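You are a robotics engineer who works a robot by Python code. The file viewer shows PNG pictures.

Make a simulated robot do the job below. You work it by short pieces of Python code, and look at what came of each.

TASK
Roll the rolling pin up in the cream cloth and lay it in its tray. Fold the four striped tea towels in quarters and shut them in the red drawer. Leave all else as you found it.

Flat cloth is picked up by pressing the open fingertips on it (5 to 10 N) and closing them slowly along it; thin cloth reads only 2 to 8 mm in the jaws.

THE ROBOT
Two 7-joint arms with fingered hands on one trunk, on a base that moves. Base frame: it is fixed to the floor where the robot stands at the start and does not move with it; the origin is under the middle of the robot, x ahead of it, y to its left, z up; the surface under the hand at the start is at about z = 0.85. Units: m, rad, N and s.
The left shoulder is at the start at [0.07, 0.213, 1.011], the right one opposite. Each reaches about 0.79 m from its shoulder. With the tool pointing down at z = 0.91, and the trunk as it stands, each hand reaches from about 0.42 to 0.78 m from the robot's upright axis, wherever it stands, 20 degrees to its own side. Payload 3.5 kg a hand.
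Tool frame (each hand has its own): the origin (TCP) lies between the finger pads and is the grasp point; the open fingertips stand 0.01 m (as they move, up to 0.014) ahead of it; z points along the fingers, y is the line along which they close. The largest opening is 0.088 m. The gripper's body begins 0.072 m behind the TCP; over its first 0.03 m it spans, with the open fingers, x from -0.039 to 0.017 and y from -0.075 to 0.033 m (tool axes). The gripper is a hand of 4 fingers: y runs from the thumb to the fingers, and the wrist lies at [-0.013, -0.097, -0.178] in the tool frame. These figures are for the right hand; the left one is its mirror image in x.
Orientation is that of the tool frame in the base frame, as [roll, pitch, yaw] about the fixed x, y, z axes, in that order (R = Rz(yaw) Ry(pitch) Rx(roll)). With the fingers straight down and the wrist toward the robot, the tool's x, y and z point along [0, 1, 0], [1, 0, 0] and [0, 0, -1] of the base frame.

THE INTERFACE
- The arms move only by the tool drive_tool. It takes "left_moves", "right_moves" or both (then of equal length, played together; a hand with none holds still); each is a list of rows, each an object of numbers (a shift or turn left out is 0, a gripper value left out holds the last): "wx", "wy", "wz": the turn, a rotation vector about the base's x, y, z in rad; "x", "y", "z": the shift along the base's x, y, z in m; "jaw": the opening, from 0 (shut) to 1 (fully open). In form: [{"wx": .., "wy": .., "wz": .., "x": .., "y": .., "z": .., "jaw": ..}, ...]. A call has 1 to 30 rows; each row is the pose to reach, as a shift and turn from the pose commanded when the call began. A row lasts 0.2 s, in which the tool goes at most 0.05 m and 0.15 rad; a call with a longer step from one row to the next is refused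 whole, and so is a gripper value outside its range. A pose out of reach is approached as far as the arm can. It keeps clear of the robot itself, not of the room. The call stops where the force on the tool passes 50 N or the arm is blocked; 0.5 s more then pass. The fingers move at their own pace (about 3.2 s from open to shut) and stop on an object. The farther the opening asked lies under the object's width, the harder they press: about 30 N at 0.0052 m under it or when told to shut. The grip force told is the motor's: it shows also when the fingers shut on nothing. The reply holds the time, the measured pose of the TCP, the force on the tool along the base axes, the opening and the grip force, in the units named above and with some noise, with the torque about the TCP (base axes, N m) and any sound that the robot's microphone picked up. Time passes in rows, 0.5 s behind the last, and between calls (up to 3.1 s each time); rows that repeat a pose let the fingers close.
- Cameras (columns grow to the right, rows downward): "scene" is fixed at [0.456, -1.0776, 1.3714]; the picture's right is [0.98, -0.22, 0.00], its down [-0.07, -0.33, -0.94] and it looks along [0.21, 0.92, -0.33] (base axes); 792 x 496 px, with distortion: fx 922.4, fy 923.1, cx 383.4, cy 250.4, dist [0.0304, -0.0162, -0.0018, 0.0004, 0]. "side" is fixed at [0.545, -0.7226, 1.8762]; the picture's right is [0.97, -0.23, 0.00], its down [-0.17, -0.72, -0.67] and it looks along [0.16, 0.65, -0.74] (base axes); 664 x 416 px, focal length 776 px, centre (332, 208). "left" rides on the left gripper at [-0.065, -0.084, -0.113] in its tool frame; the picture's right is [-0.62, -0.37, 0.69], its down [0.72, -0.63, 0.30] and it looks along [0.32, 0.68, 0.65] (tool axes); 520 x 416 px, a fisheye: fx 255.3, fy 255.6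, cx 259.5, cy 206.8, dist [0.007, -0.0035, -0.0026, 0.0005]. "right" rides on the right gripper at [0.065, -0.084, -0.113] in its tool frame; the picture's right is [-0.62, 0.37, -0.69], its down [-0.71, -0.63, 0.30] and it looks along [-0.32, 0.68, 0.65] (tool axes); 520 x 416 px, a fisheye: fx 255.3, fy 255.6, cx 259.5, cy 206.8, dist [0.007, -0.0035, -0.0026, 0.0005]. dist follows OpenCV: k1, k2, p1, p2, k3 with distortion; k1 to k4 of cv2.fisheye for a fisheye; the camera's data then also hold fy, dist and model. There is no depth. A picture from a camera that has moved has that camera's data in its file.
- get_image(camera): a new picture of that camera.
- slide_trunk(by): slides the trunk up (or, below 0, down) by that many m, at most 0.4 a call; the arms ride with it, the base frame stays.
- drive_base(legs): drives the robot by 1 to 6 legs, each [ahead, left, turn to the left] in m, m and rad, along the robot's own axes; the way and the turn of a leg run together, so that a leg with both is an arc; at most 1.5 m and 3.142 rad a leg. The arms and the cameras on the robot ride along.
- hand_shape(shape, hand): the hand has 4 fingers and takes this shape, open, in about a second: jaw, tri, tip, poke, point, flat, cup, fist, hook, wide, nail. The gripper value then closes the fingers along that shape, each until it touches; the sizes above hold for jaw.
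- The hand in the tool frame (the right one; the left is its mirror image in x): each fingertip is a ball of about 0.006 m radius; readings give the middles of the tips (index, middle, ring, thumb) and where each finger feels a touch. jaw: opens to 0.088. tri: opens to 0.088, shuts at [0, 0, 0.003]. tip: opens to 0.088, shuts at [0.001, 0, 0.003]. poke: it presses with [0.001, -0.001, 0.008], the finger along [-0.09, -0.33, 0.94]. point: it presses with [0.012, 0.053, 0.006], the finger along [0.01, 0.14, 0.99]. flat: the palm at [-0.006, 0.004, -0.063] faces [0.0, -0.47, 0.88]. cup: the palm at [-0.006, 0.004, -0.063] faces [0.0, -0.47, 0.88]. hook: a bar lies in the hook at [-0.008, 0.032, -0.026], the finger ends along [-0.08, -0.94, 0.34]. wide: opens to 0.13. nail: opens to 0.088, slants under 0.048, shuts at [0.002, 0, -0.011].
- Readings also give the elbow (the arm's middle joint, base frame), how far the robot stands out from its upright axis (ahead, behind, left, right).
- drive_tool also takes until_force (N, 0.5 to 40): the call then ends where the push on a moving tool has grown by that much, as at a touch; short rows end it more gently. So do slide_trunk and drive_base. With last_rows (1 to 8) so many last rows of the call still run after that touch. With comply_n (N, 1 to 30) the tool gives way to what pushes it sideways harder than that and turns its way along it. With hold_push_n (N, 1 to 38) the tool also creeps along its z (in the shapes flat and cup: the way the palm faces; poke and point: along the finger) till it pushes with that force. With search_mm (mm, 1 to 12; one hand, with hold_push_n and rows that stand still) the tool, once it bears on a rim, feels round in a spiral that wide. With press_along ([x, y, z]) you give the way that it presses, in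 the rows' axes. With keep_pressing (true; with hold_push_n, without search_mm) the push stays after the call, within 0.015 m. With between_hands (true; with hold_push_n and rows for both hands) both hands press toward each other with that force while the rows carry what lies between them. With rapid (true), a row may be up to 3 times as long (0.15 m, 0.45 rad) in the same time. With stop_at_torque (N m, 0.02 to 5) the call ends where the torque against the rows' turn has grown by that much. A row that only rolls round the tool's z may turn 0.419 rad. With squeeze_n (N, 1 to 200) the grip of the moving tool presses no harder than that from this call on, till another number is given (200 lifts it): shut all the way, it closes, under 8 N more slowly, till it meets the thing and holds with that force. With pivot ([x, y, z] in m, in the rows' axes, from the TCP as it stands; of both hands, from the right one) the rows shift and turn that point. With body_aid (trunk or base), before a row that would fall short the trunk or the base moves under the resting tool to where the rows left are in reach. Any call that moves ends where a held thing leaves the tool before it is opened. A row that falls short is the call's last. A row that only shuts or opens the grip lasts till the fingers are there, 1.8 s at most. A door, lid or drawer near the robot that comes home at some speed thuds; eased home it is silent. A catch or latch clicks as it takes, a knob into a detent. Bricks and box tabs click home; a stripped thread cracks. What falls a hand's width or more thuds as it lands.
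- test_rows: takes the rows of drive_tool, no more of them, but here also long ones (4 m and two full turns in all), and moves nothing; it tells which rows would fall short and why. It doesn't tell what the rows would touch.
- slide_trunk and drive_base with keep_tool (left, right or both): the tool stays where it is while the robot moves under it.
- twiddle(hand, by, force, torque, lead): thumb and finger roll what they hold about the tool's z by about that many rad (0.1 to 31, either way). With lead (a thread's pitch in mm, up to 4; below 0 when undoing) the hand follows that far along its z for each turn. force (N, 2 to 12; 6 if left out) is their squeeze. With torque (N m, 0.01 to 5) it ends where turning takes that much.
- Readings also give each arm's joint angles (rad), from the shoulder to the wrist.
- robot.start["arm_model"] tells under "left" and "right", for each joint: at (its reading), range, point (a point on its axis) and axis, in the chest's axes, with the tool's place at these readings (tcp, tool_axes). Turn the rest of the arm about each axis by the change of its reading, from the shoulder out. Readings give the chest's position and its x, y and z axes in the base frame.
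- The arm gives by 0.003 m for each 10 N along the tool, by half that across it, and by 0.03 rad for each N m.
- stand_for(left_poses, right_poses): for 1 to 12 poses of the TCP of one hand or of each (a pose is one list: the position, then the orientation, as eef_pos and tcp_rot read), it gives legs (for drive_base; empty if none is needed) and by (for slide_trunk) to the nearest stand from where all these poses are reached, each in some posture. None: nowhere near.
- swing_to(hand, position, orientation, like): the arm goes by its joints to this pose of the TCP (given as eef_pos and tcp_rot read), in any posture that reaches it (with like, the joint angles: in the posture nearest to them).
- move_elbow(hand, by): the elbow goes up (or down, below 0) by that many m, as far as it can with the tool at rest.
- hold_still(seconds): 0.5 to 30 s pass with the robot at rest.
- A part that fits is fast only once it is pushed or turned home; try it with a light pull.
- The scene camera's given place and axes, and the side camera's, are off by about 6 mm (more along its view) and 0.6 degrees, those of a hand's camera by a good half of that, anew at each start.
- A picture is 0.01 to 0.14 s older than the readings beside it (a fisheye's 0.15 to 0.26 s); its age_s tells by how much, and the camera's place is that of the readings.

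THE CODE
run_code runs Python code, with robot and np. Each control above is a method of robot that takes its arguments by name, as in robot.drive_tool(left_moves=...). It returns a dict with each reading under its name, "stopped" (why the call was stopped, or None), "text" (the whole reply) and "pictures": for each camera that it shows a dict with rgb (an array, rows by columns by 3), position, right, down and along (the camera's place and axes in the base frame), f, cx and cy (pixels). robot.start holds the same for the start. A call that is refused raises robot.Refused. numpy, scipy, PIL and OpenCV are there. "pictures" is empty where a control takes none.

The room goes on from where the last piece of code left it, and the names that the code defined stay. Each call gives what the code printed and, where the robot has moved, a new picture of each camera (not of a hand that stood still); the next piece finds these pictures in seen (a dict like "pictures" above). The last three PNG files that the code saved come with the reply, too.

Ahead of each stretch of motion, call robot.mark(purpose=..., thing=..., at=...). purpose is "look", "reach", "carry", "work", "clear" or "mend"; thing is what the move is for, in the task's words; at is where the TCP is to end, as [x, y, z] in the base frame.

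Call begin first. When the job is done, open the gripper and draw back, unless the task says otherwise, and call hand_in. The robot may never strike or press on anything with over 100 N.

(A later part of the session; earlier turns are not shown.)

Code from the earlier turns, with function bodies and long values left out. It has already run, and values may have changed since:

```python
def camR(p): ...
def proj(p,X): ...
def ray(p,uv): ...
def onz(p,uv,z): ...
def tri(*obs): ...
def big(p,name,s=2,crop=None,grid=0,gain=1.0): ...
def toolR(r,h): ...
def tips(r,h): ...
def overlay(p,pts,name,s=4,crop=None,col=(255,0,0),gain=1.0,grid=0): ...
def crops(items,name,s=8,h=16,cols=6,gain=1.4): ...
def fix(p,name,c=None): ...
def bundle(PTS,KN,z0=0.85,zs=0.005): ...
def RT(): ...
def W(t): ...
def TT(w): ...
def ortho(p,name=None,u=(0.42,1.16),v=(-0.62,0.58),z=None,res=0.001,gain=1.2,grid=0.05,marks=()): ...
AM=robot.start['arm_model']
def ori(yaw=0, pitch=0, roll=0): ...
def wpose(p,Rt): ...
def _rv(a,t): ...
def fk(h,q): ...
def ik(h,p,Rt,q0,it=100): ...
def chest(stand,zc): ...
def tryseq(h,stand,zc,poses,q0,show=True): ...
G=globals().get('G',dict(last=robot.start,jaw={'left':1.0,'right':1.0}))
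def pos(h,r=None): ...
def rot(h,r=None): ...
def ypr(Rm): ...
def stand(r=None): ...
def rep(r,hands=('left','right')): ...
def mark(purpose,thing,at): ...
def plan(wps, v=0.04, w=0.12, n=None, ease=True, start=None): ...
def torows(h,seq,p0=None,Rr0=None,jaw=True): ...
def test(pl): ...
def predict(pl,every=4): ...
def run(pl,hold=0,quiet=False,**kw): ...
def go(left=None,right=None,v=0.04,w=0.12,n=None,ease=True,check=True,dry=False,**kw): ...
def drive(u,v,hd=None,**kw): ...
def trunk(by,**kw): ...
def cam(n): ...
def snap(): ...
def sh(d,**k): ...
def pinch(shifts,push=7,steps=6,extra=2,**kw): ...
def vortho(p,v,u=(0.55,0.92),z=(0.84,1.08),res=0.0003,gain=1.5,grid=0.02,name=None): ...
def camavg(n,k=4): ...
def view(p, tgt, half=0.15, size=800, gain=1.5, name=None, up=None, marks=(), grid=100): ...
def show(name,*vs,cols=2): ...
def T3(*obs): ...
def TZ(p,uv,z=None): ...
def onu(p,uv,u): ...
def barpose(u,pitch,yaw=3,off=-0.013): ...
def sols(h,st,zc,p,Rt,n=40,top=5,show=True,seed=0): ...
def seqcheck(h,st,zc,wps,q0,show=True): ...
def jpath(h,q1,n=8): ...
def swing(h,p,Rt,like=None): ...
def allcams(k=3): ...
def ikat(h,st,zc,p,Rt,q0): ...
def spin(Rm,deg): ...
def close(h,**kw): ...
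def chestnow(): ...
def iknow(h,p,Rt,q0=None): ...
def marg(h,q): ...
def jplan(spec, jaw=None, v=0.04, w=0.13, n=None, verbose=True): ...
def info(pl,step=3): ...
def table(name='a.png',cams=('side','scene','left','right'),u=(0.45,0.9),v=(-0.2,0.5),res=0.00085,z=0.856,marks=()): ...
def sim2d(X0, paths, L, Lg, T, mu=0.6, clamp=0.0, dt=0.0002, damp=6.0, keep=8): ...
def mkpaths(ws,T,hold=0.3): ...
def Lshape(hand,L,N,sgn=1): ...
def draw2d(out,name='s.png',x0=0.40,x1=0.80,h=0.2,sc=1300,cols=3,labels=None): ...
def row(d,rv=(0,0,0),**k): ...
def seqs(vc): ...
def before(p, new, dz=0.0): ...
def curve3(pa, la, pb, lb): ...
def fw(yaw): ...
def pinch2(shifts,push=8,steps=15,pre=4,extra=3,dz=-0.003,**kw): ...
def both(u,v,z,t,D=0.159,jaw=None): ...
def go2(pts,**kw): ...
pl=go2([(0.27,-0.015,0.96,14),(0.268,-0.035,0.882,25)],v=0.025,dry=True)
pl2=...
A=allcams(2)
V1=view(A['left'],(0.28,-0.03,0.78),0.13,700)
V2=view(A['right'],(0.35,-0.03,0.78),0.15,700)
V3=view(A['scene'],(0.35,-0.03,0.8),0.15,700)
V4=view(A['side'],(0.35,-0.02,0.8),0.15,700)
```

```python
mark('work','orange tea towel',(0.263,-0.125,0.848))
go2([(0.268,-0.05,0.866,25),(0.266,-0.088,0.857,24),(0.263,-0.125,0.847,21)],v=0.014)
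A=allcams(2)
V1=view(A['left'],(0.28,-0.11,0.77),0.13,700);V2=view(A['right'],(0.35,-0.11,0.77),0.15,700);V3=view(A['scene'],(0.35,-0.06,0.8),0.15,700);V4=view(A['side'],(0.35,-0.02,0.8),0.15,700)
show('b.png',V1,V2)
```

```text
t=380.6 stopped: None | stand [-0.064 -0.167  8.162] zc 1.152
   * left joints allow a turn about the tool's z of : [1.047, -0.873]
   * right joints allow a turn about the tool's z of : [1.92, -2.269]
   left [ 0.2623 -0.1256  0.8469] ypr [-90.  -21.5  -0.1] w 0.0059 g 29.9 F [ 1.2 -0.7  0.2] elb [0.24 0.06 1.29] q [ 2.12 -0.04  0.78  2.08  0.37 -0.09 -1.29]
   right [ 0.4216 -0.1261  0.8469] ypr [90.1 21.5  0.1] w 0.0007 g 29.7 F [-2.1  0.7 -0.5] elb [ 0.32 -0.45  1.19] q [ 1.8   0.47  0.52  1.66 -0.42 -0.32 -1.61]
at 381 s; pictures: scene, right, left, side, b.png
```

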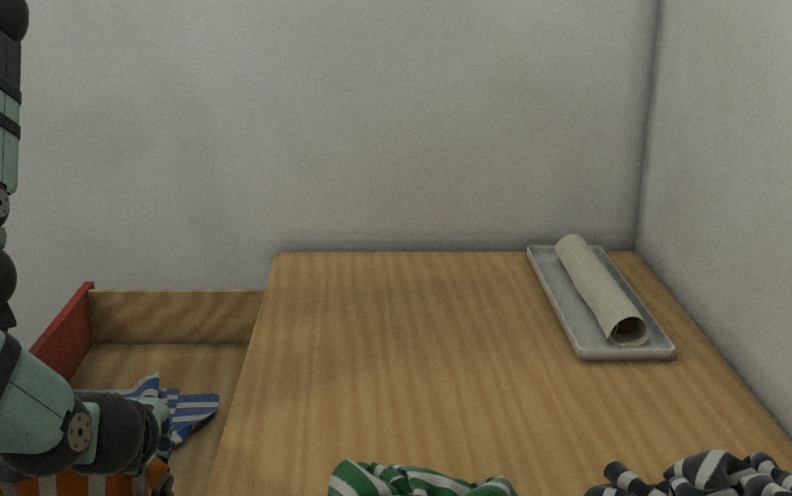

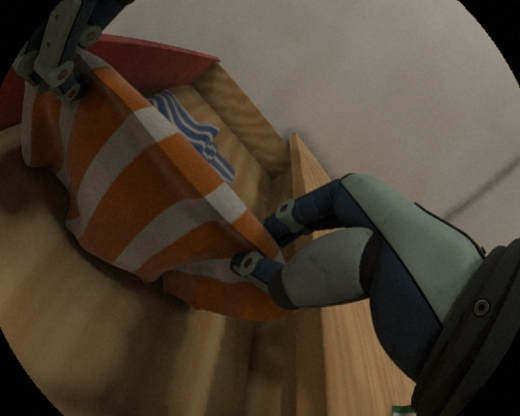

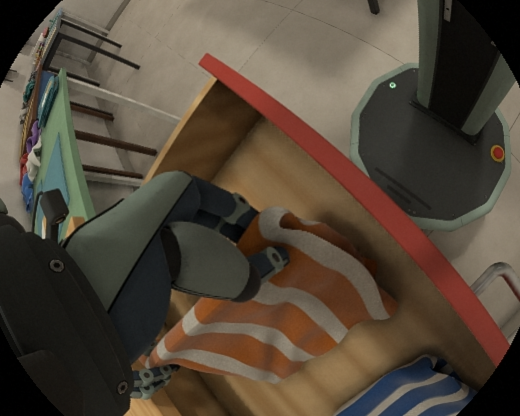

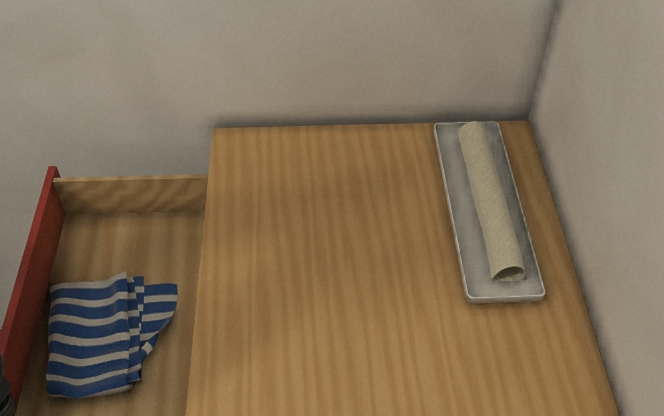

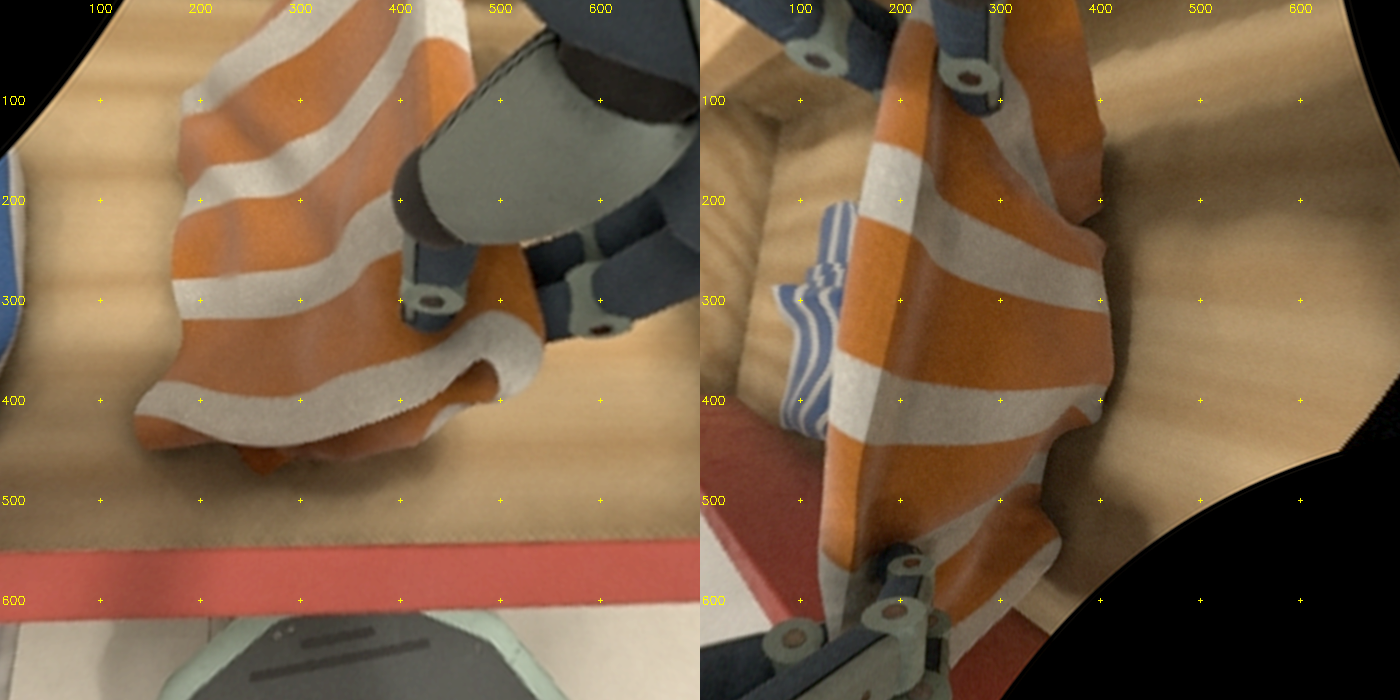

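```python
mark('work','orange tea towel',(0.257,-0.232,0.768))
go2([(0.261,-0.168,0.83,15),(0.258,-0.208,0.802,6),(0.257,-0.232,0.768,0)],v=0.016)
A=allcams(2)
V1=view(A['left'],(0.28,-0.19,0.75),0.12,700);V2=view(A['right'],(0.37,-0.2,0.75),0.14,700)
show('b.png',V1,V2)
table(cams=('left','right'),u=(0.15,0.56),v=(-0.35,0.1),res=0.0007,z=0.735)
```

```text
t=383.3 stopped: None | stand [-0.064 -0.167  8.162] zc 1.153
   * left joints allow a turn about the tool's z of : [1.222, -1.396]
   * right joints allow a turn about the tool's z of : [1.92, -2.269]
   left [ 0.2568 -0.2316  0.7677] ypr [-89.6   0.1   0. ] w 0.0059 g 29.4 F [ 1.5 -0.1  0.6] elb [0.27 0.06 1.17] q [ 1.71 -0.08  0.74  1.85  0.07  0.13 -1.52]
   right [ 0.4161 -0.2322  0.7681] ypr [89.9 -0.2  0.2] w 0.0007 g 30.4 F [-2.   0.4 -0.4] elb [ 0.32 -0.44  1.2 ] q [ 1.84  0.43  0.32  1.66 -0.22 -0.29 -1.68]
at 383 s; pictures: scene, right, left, side, b.png, a.png
```

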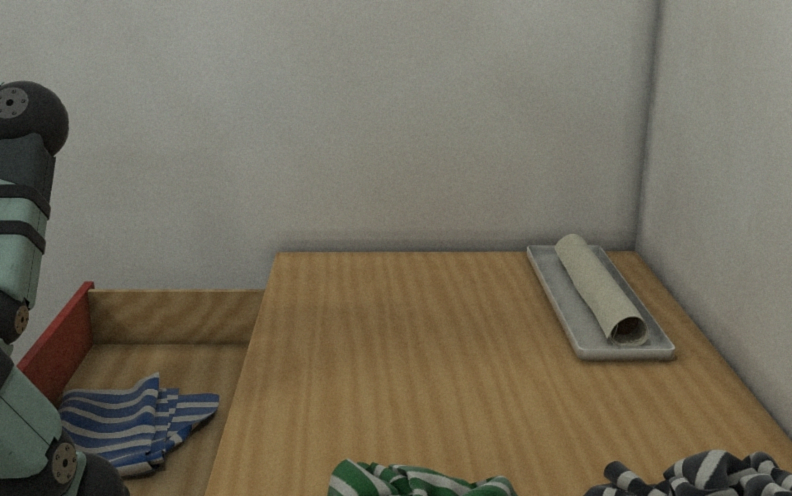

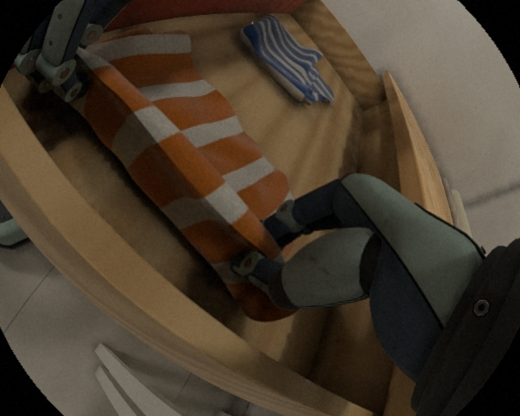

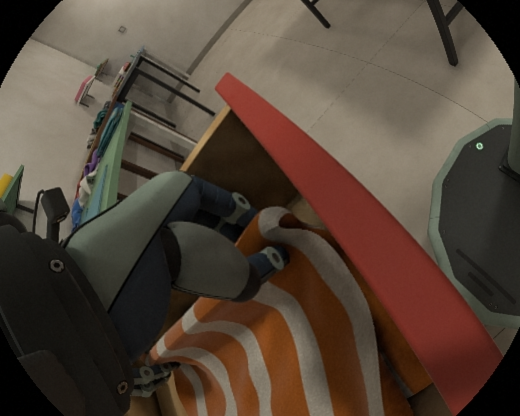

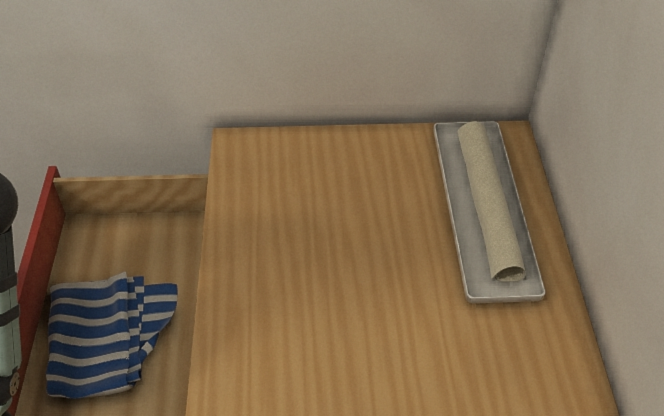

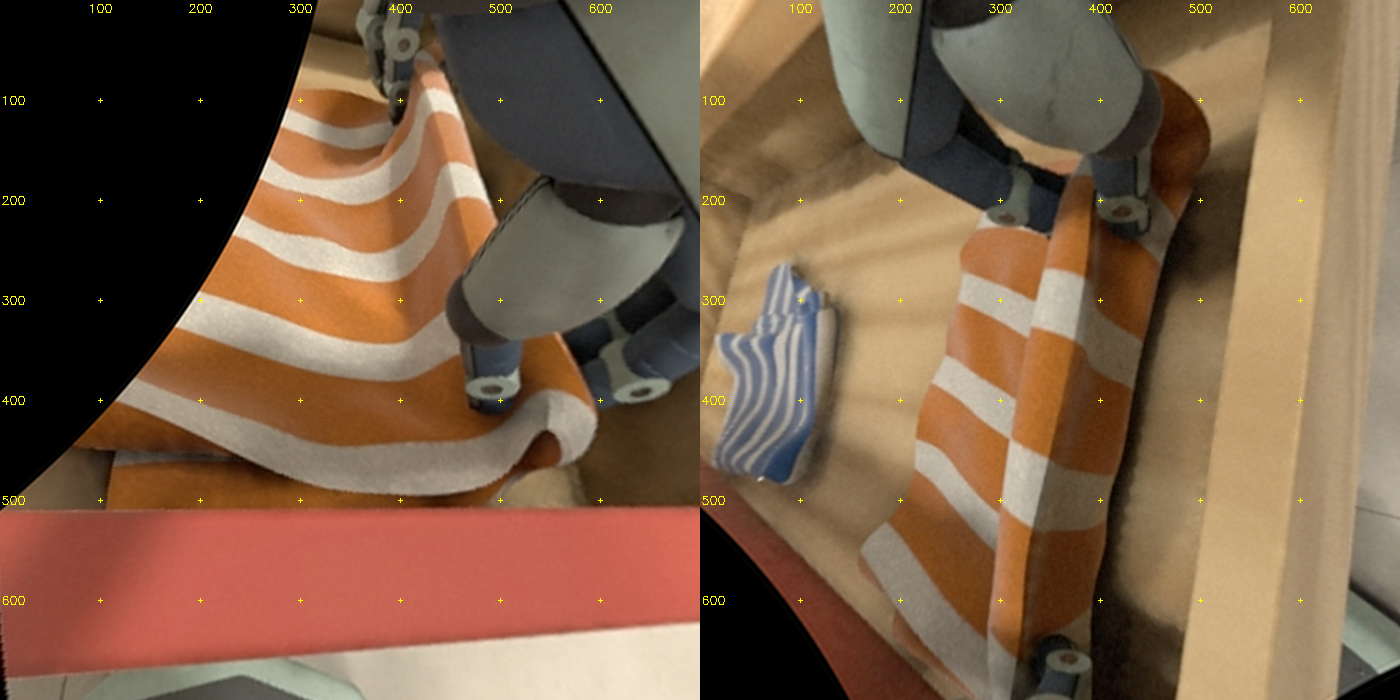

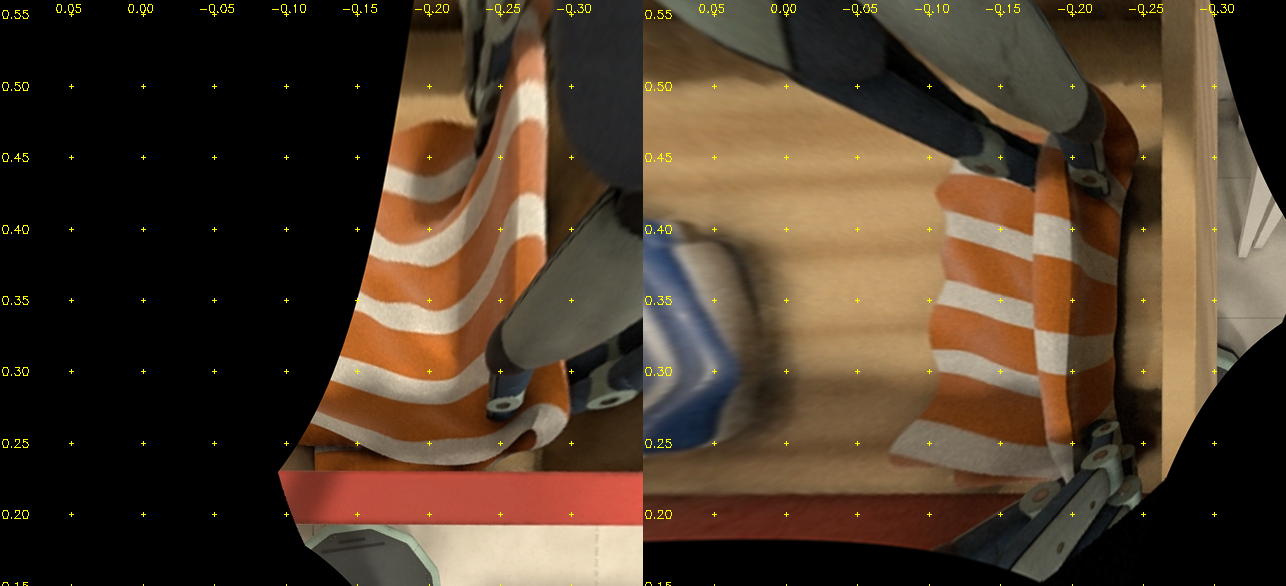

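```python
mark('clear','orange tea towel',(0.27,-0.2,0.93))
rows=[sh([0,0,0],jaw=0.14),sh([0,0,0],jaw=0.28),sh([0,0,0.002],jaw=0.38),sh([0,0,0.006],jaw=0.38),sh([0,0,0.014],jaw=0.38),sh([0,-0.001,0.028],jaw=0.38),sh([0,0,0.05],jaw=0.38),sh([0,0.004,0.08],jaw=0.38),sh([0,0.012,0.11],jaw=0.38),sh([0,0.025,0.135],jaw=0.38),sh([0,0.035,0.145],jaw=0.38)]
r=robot.drive_tool(left_moves=rows,right_moves=rows); rep(r); G['jaw']={'left':0.38,'right':0.38}
A=allcams(3)
V1=view(A['left'],(0.33,-0.19,0.74),0.15,700);V2=view(A['right'],(0.35,-0.19,0.74),0.15,700)
V3=view(A['scene'],(0.36,0.24,0.75),0.1,700);V4=view(A['side'],(0.36,0.24,0.75),0.1,700)
show('b.png',V1,V2,V3,V4)
table(cams=('left','right'),u=(0.15,0.56),v=(-0.35,0.1),res=0.0007,z=0.737)
```

```text
t=387.1 stopped: None | stand [-0.064 -0.167  8.162] zc 1.152
   * left joints allow a turn about the tool's z of : [1.396, -1.047]
   * right joints allow a turn about the tool's z of : [1.92, -2.094]
   left [ 0.2572 -0.1963  0.9125] ypr [-89.6   0.1  -0.1] w 0.033 g 0.1 F [-0.4 -0.7  0.3] elb [0.23 0.11 1.29] q [ 2.13  0.15  0.9   2.15  0.18 -0.04 -1.32]
   right [ 0.4165 -0.1969  0.9135] ypr [89.9 -0.3  0.3] w 0.032 g 0.1 F [-1.1  0.7 -0.9] elb [ 0.28 -0.44  1.3 ] q [ 2.25  0.41  0.37  1.86 -0.11 -0.41 -1.46]
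at 387 s; pictures: scene, right, left, side, b.png, a.png
```

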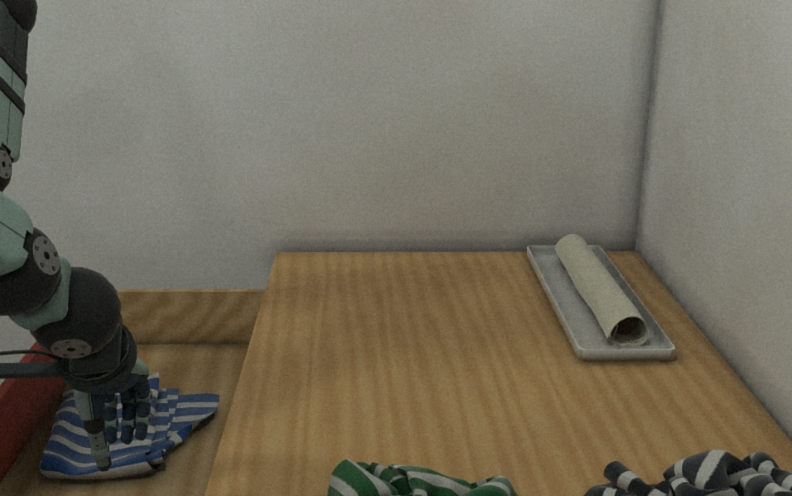

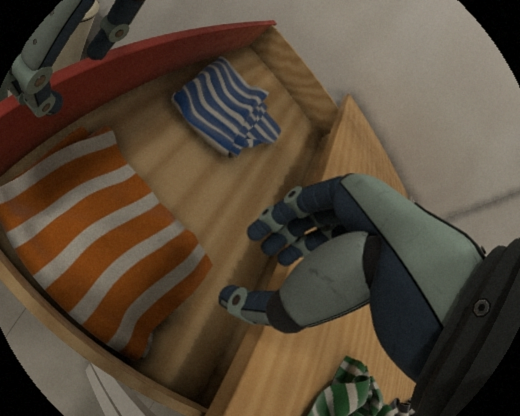

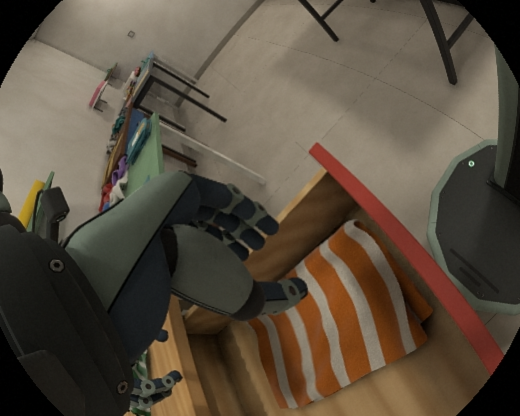

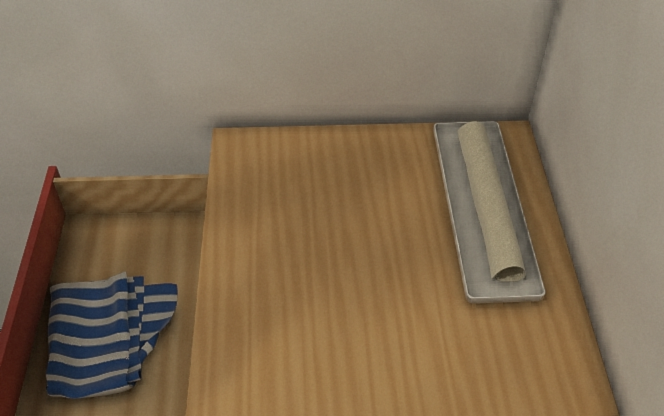

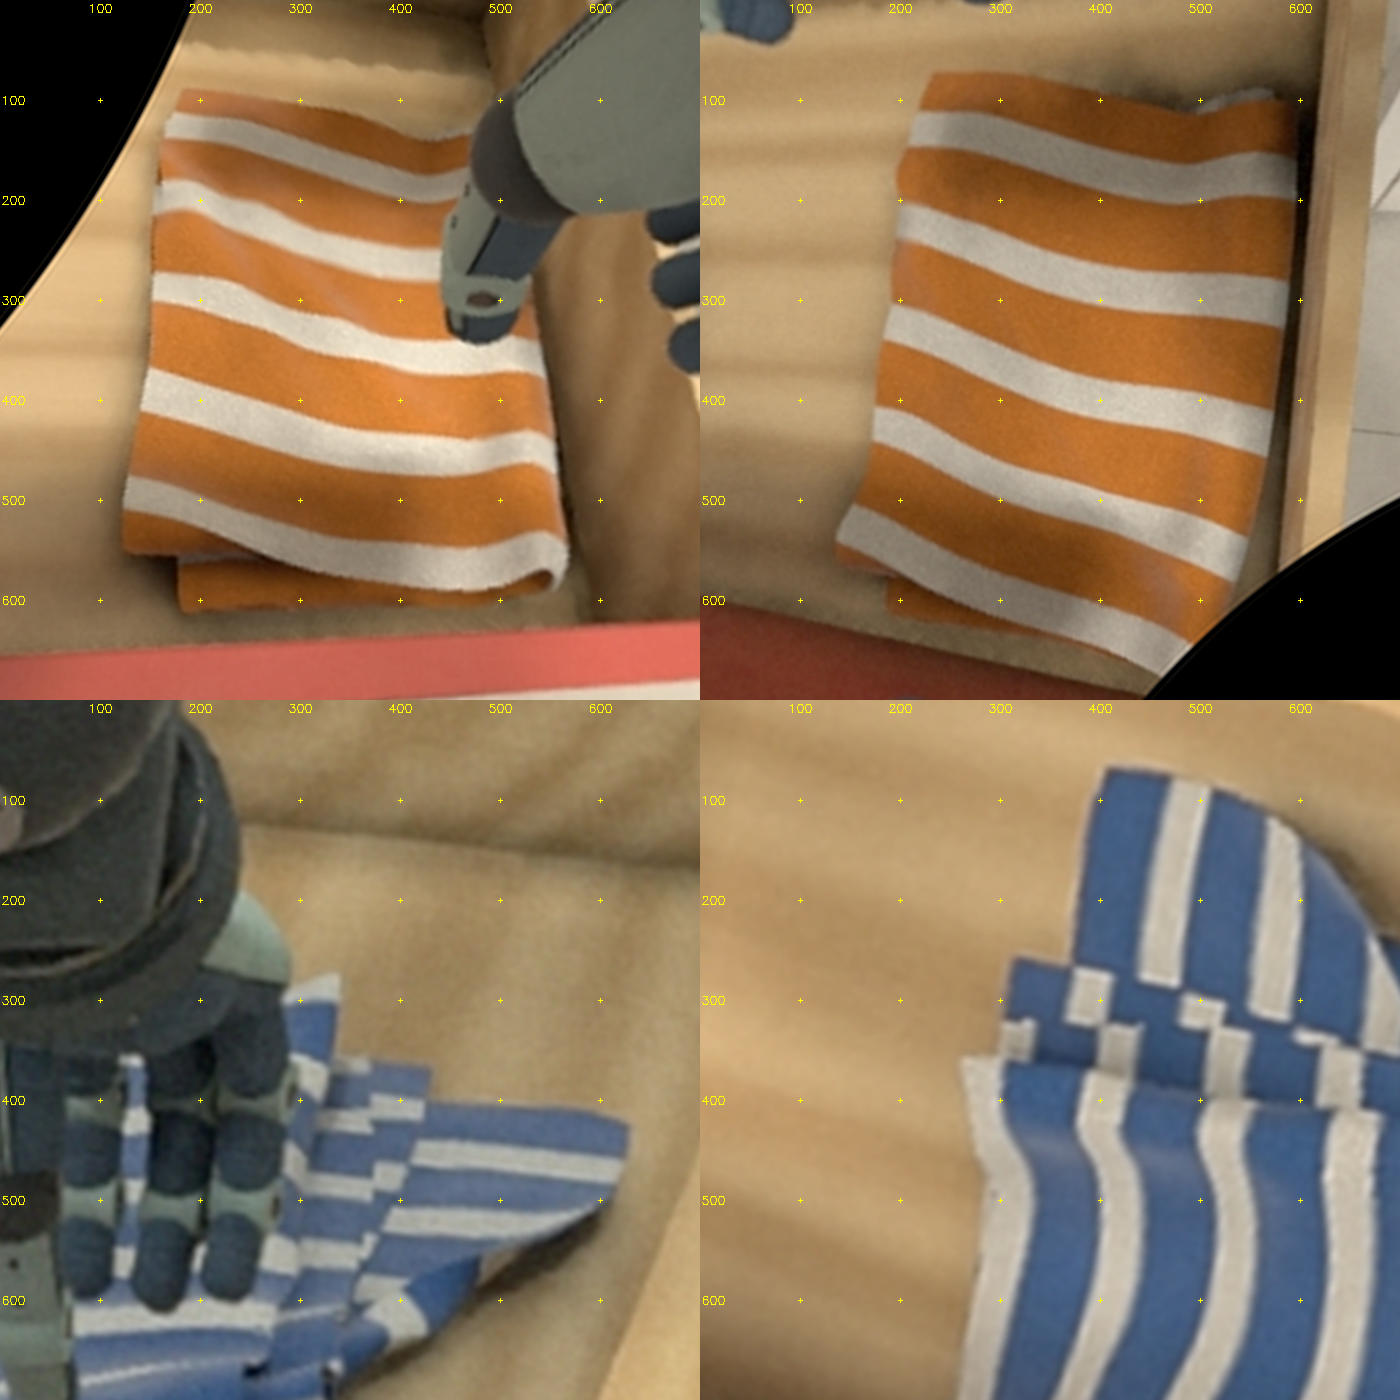

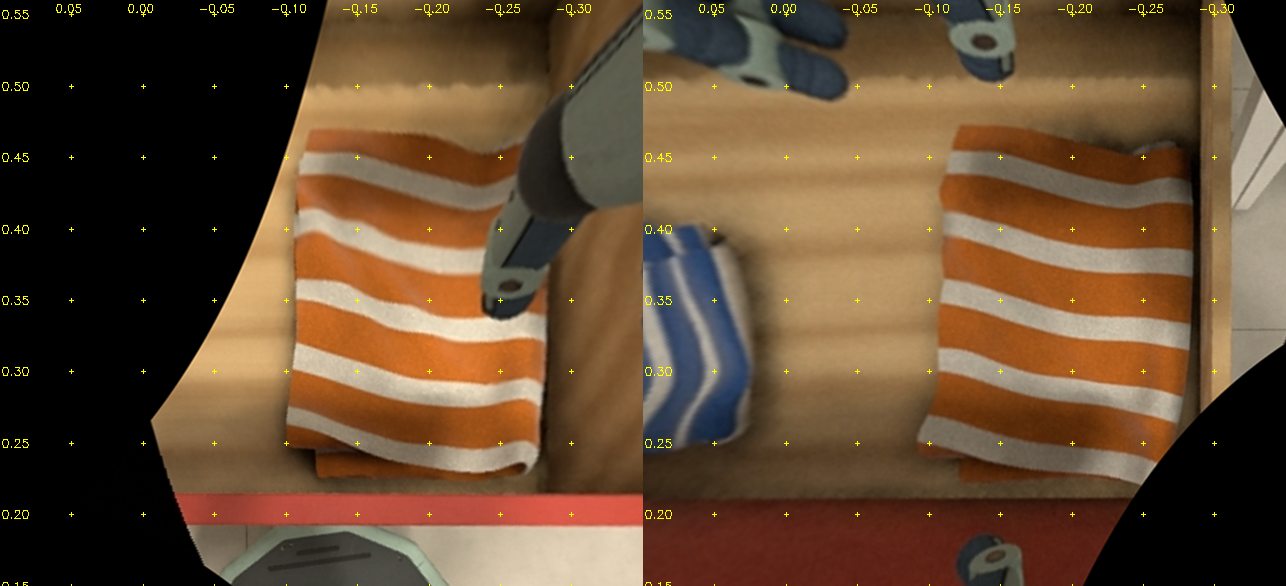

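```python
V2=view(A['right'],(0.35,0.24,0.75),0.1,700)
print('L1',T3((V3,(338,273)),(V4,(262,357))))
print('L1 b/w',T3((V3,(337,298)),(V4,(302,362))))
print('L2',T3((V3,(370,360)),(V4,(302,322))))
print('L3',T3((V3,(431,367)),(V4,(314,257))))
print('L4',T3((V3,(572,406)),(V4,(407,68))))
show('b.png',V2,V4)
```

```text
L1 (array([0.3522, 0.2597, 0.764 ]), [0.0006, 0.0006])
L1 b/w (array([0.355 , 0.2461, 0.7628]), [0.0002, 0.0002])
L2 (array([0.3573, 0.2742, 0.7296]), [0.0003, 0.0003])
L3 (array([0.3763, 0.2746, 0.7293]), [0.0003, 0.0003])
L4 (array([0.4315, 0.2502, 0.7343]), [0.0083, 0.0083])
at 387 s; pictures: b.png
```

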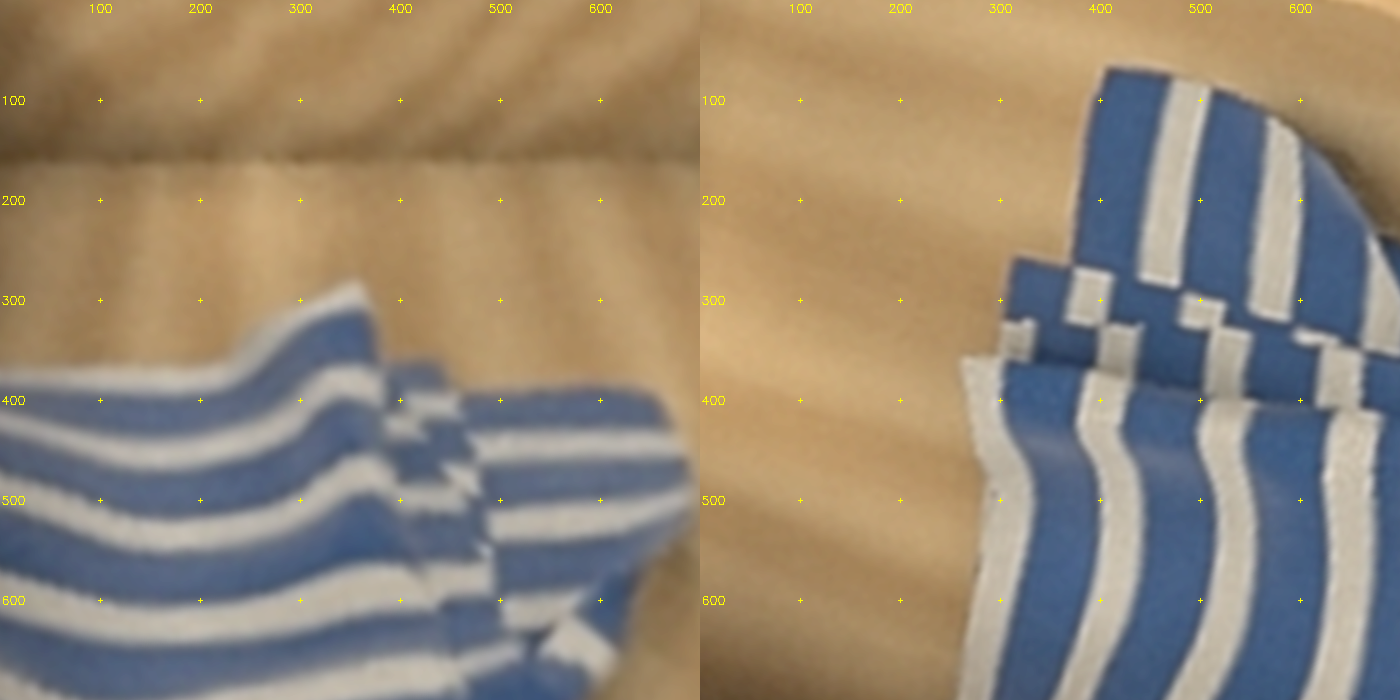

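```python
qL=G['last']['left_joint angles']; qR=G['last']['right_joint angles']
print(AM['left']['range'])
for st2 in [(-0.064,0.0,8),(-0.064,0.07,8),(-0.064,0.13,8)]:
    for zc in (1.153,):
        q1,_,_=seqcheck('left',st2,zc,[((0.33,0.2,0.9),ori(-90,10)),((0.338,0.28,0.78),ori(-90,25)),((0.338,0.245,0.748),ori(-90,25))],qL)
        q1,_,_=seqcheck('left',st2,zc,[((0.35,0.26,0.95),ori(-60,25)),((0.40,0.24,1.12),ori(-30,35)),((0.42,0.12,1.22),ori(-10,40))],q1)
        q2,_,_=seqcheck('right',st2,zc,[((0.42,st2[1]-0.08,0.93),ori(50,0,30)),((0.41,-0.02,0.92),ori(10,0,75)),((0.41,0.09,0.90),ori(0,0,85))],qR)
        q2,_,_=seqcheck('right',st2,zc,[((0.45,-0.0,1.1),ori(0,20,45)),((0.5,-0.08,1.3),ori(0,35,0))],q2)
```

```text
[[-1.15192, 2.96706], [-0.40143, 2.56563], [-2.56563, 2.56563], [0.03491, 2.51327], [-1.46608, 1.46608], [-2.00713, 2.00713], [-3.00197, 3.00197]]
   left (-0.064, 0.0, 8) 1.153 err 0.0002 margin 0.36 (j4) elbow max v 0.46 end q [ 1.4   0.75  0.68  1.25 -0.31 -0.99 -2.1 ] [0.17 0.44 1.09]
   left (-0.064, 0.0, 8) 1.153 err 0.0002 margin 0.21 (j1) elbow max v 0.51 end q [ 2.76  0.53  1.    2.24  0.77  0.48 -0.17] [0.07 0.36 1.39]
   right (-0.064, 0.0, 8) 1.153 err 0.0001 margin 0.55 (j4) elbow max v -0.28 end q [ 1.25  0.6   0.87  1.83 -0.91  0.34 -0.52] [ 0.29 -0.31  1.05]
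   right (-0.064, 0.0, 8) 1.153 err 0.0002 margin 0.09 (j1) elbow max v -0.28 end q [ 2.87  0.41  0.9   1.84  1.06  0.14 -0.13] [ 0.14 -0.28  1.42]
   left (-0.064, 0.07, 8) 1.153 err 0.0002 margin 0.37 (j4) elbow max v 0.51 end q [ 1.43  0.65  0.66  1.39 -0.33 -0.79 -2.05] [0.19 0.49 1.1 ]
   left (-0.064, 0.07, 8) 1.153 err 0.0002 margin 0.18 (j4) elbow max v 0.57 end q [2.77 0.25 1.07 2.15 0.85 0.46 0.07] [0.08 0.36 1.42]
   right (-0.064, 0.07, 8) 1.153 err 0.0002 margin 0.53 (j5) elbow max v -0.21 end q [ 1.29  0.79  0.78  1.9  -0.94  0.19 -0.51] [ 0.27 -0.3   1.07]
   right (-0.064, 0.07, 8) 1.153 err 0.0002 margin 0.04 (j1) elbow max v -0.28 end q [ 2.93  0.63  0.85  1.91  1.04  0.17 -0.31] [ 0.12 -0.28  1.39]
   left (-0.064, 0.13, 8) 1.153 err 0.0002 margin 0.40 (j4) elbow max v 0.55 end q [ 1.43  0.55  0.67  1.45 -0.33 -0.64 -2.01] [0.21 0.52 1.1 ]
   left (-0.064, 0.13, 8) 1.153 err 0.0002 margin 0.17 (j4) elbow max v 0.61 end q [2.77 0.05 1.15 2.02 0.93 0.4  0.2 ] [0.09 0.36 1.42]
   right (-0.064, 0.13, 8) 1.153 err 0.0002 margin 0.52 (j5) elbow max v -0.15 end q [ 1.34  0.94  0.7   1.9  -0.95  0.04 -0.47] [ 0.24 -0.27  1.09]
   right (-0.064, 0.13, 8) 1.153 err 0.0002 margin 0.07 (j1) elbow max v -0.27 end q [ 2.89  0.87  0.95  1.9   1.13  0.21 -0.52] [ 0.13 -0.27  1.35]
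at 387 s; pictures: none, as the robot has not moved
```

```python
for st2 in [(-0.064,-0.06,8),(-0.04,-0.04,8),(0.0,-0.06,8),(-0.02,-0.06,16),(0.02,-0.06,20)]:
    for zc in (1.153,):
        q1,_,_=seqcheck('left',st2,zc,[((0.33,0.2,0.9),ori(-90,10)),((0.338,0.28,0.78),ori(-90,25)),((0.338,0.245,0.748),ori(-90,25))],qL)
        q1,_,_=seqcheck('left',st2,zc,[((0.35,0.22,0.88),ori(-70,20)),((0.43,0.17,1.08),ori(-25,25)),((0.52,0.13,1.26),ori(-5,35,-20)),((st2[0]+0.65,0.10,1.33),ori(0,35,-35))],q1)
        q2,_,_=seqcheck('right',st2,zc,[((0.45,st2[1]-0.08,0.95),ori(50,0,30)),((st2[0]+0.64,-0.05,1.02),ori(10,0,75)),((st2[0]+0.64,0.06,1.02),ori(0,0,85))],qR)
        q2,_,_=seqcheck('right',st2,zc,[((st2[0]+0.65,-0.03,1.15),ori(0,20,45)),((st2[0]+0.66,-0.08,1.33),ori(0,35,0))],q2)
```

```text
left (-0.064, -0.06, 8) 1.153 err 0.0001 margin 0.35 (j4) elbow max v 0.41 end q [ 1.34  0.81  0.76  1.08 -0.26 -1.18 -2.15] [0.15 0.39 1.08]
   left (-0.064, -0.06, 8) 1.153 err 0.0002 margin 0.37 (j4) elbow max v 0.44 end q [ 2.33  0.51  1.13  1.22  0.33 -0.23 -0.5 ] [0.16 0.31 1.33]
   right (-0.064, -0.06, 8) 1.153 err 0.0001 margin 0.66 (j4) elbow max v -0.34 end q [ 1.52  0.49  1.13  1.39 -0.39  0.13 -0.01] [ 0.32 -0.34  1.13]
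   right (-0.064, -0.06, 8) 1.153 err 0.0001 margin 0.36 (j1) elbow max v -0.25 end q [ 2.61  0.13  0.89  1.21  0.96  0.02 -0.36] [ 0.2  -0.25  1.4 ]
   left (-0.04, -0.04, 8) 1.153 err 0.0002 margin 0.32 (j4) elbow max v 0.43 end q [ 1.42  0.85  0.66  1.26 -0.27 -1.06 -2.18] [0.17 0.42 1.1 ]
   left (-0.04, -0.04, 8) 1.153 err 0.0002 margin 0.25 (j4) elbow max v 0.47 end q [ 2.36  0.47  1.08  1.23  0.3  -0.21 -0.43] [0.18 0.32 1.34]
   right (-0.04, -0.04, 8) 1.153 err 0.0001 margin 0.66 (j4) elbow max v -0.32 end q [ 1.54  0.53  1.09  1.42 -0.42  0.11  0.01] [ 0.34 -0.33  1.13]
   right (-0.04, -0.04, 8) 1.153 err 0.0001 margin 0.32 (j1) elbow max v -0.25 end q [ 2.65  0.17  0.84  1.27  0.92  0.01 -0.35] [ 0.21 -0.25  1.4 ]
   left (0.0, -0.06, 8) 1.153 err 0.0002 margin 0.25 (j4) elbow max v 0.43 end q [ 1.47  0.95  0.58  1.38 -0.22 -1.05 -2.3 ] [0.18 0.41 1.11]
   left (0.0, -0.06, 8) 1.153 err 0.0002 margin 0.13 (j4) elbow max v 0.46 end q [ 2.38  0.49  1.02  1.22  0.25 -0.25 -0.42] [0.22 0.31 1.34]
   right (0.0, -0.06, 8) 1.153 err 0.0002 margin 0.54 (j4) elbow max v -0.33 end q [ 1.56  0.47  1.05  1.38 -0.44  0.15  0.05] [ 0.38 -0.33  1.14]
   right (0.0, -0.06, 8) 1.153 err 0.0001 margin 0.31 (j1) elbow max v -0.25 end q [ 2.65  0.1   0.79  1.23  0.89 -0.03 -0.29] [ 0.25 -0.25  1.41]
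   left (-0.02, -0.06, 16) 1.153 err 0.0002 margin 0.35 (j4) elbow max v 0.41 end q [ 1.4   0.7   0.69  1.16 -0.24 -1.14 -2.19] [0.16 0.4  1.09]
   left (-0.02, -0.06, 16) 1.153 err 0.0002 margin 0.31 (j4) elbow max v 0.45 end q [ 2.25  0.29  1.16  1.01  0.25 -0.32 -0.47] [0.19 0.28 1.33]
   right (-0.02, -0.06, 16) 1.153 err 0.0002 margin 0.46 (j1) elbow max v -0.30 end q [ 1.64  0.66  0.91  1.54 -0.52  0.23  0.04] [ 0.39 -0.33  1.15]
   right (-0.02, -0.06, 16) 1.153 err 0.0001 margin 0.22 (j1) elbow max v -0.26 end q [ 2.75  0.24  0.71  1.4   0.94  0.02 -0.27] [ 0.24 -0.26  1.41]
   left (0.02, -0.06, 20) 1.153 err 0.0002 margin 0.33 (j4) elbow max v 0.42 end q [ 1.45  0.69  0.63  1.28 -0.21 -1.09 -2.25] [0.17 0.41 1.1 ]
   left (0.02, -0.06, 20) 1.153 err 0.0002 margin 0.22 (j4) elbow max v 0.45 end q [ 2.23  0.17  1.14  0.89  0.19 -0.38 -0.43] [0.23 0.27 1.32]
   right (0.02, -0.06, 20) 1.153 err 0.0002 margin 0.14 (j1) elbow max v -0.28 end q [ 1.71  0.75  0.8   1.61 -0.58  0.27  0.05] [ 0.44 -0.33  1.17]
   right (0.02, -0.06, 20) 1.153 err 0.0000 margin 0.14 (j1) elbow max v -0.26 end q [ 2.83  0.28  0.6   1.48  0.93  0.01 -0.23] [ 0.28 -0.26  1.42]
at 387 s; pictures: none, as the robot has not moved
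```

```python
mark('mend','blue tea towel: skewed fold',(0.338,0.30,0.78))
drive(-0.055,-0.06,8)
pl=go(left=[((0.30,0.10,0.90),ori(-90,8),0.42),((0.335,0.27,0.84),ori(-90,20),0.42),((0.338,0.295,0.782),ori(-90,25),0.42)],
   right=[((0.44,-0.11,0.95),ori(60,0,25),0.4),((0.47,-0.13,0.99),ori(25,0,55),0.4),((0.48,-0.13,1.0),ori(15,0,65),0.4)],v=[0.04,0.04,0.025],dry=True)
```

```text
t=388.9 stopped: None | stand [-0.052 -0.064  7.99 ] zc 1.152
   left [ 0.2658 -0.0911  0.9131] ypr [-89.7   0.1  -0.1] w 0.033 g 0.1 F [0.2 0.4 0.3] elb [0.24 0.22 1.29] q [ 2.13  0.15  0.9   2.15  0.18 -0.04 -1.32]
   right [ 0.425  -0.0916  0.9135] ypr [89.8 -0.2  0.2] w 0.032 g 0.1 F [-0.8  1.  -0.9] elb [ 0.29 -0.33  1.3 ] q [ 2.25  0.41  0.37  1.86 -0.11 -0.41 -1.46]
16 rows ['every row is in reach']
  predict left max err 0.0001 elbow max v 0.417 end [0.15 0.41 1.11] q [ 1.46  0.92  0.69  1.11 -0.24 -1.28 -2.18]
  predict right max err 0.0002 elbow max v -0.340 end [ 0.23 -0.48  1.2 ] q [ 2.05  1.06  0.62  1.87 -0.23 -0.28 -0.3 ]
at 389 s; pictures: scene, right, left, side
```

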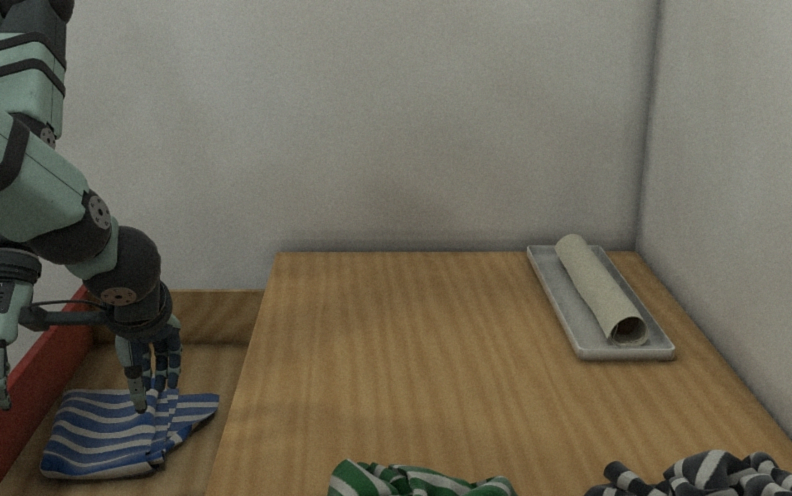

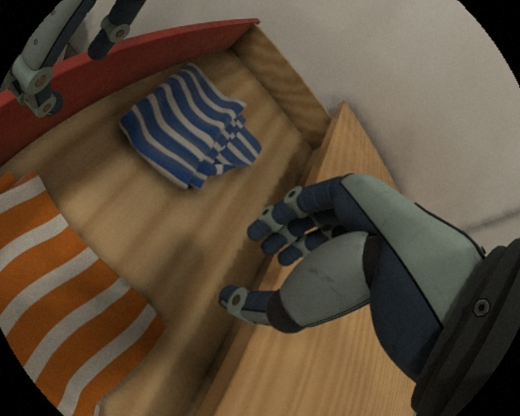

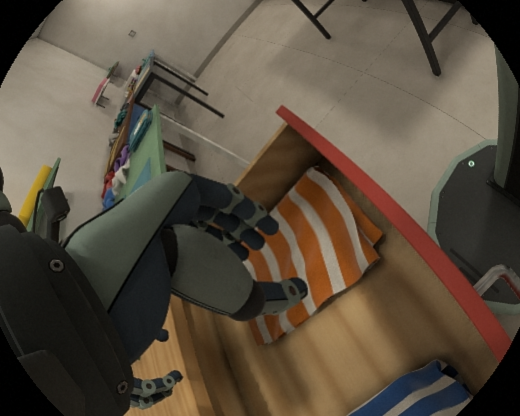

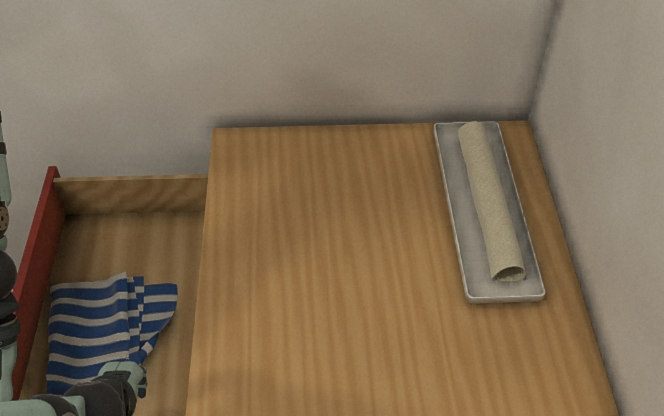

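```python
mark('mend','blue tea towel: skewed fold',(0.338,0.272,0.788))
go(left=[((0.30,0.09,0.90),ori(-90,8),0.42),((0.335,0.245,0.845),ori(-90,20),0.42),((0.338,0.272,0.788),ori(-90,25),0.42)],
   right=[((0.44,-0.11,0.95),ori(60,0,25),0.4),((0.47,-0.13,0.99),ori(25,0,55),0.4),((0.48,-0.13,1.0),ori(15,0,65),0.4)],v=[0.04,0.04,0.022])
A=allcams(3); c=(0.335,0.26,0.755)
V1=view(A['left'],c,0.07,700);V2=view(A['right'],c,0.1,700);V3=view(A['scene'],c,0.1,700);V4=view(A['side'],c,0.1,700)
show('b.png',V1,V2,V3,V4); print(TT(tips(G['last'],'left')).round(4))
```

```text
t=392.8 stopped: None | stand [-0.052 -0.064  7.99 ] zc 1.152
   * left joints allow a turn about the tool's z of : [1.92, -5.934]
   * right joints allow a turn about the tool's z of : [2.793, -1.396]
   left [0.3382 0.2734 0.7871] ypr [-90.   25.   -0.1] w 0.0363 g 0.0 F [ 0.4 -0.8  0.3] elb [0.15 0.41 1.12] q [ 1.54  0.91  0.6   1.22 -0.29 -1.2  -2.13]
   right [ 0.4795 -0.1297  0.9998] ypr [15.  -0.2 64.9] w 0.0343 g 0.1 F [-1.   0.5  0. ] elb [ 0.23 -0.48  1.21] q [ 2.07  1.05  0.6   1.88 -0.24 -0.28 -0.3 ]
[[0.3332 0.2501 0.7933]
 [0.3478 0.2504 0.7951]
 [0.363  0.2504 0.7981]
 [0.338  0.2946 0.7749]]
at 393 s; pictures: scene, right, left, side, b.png
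```

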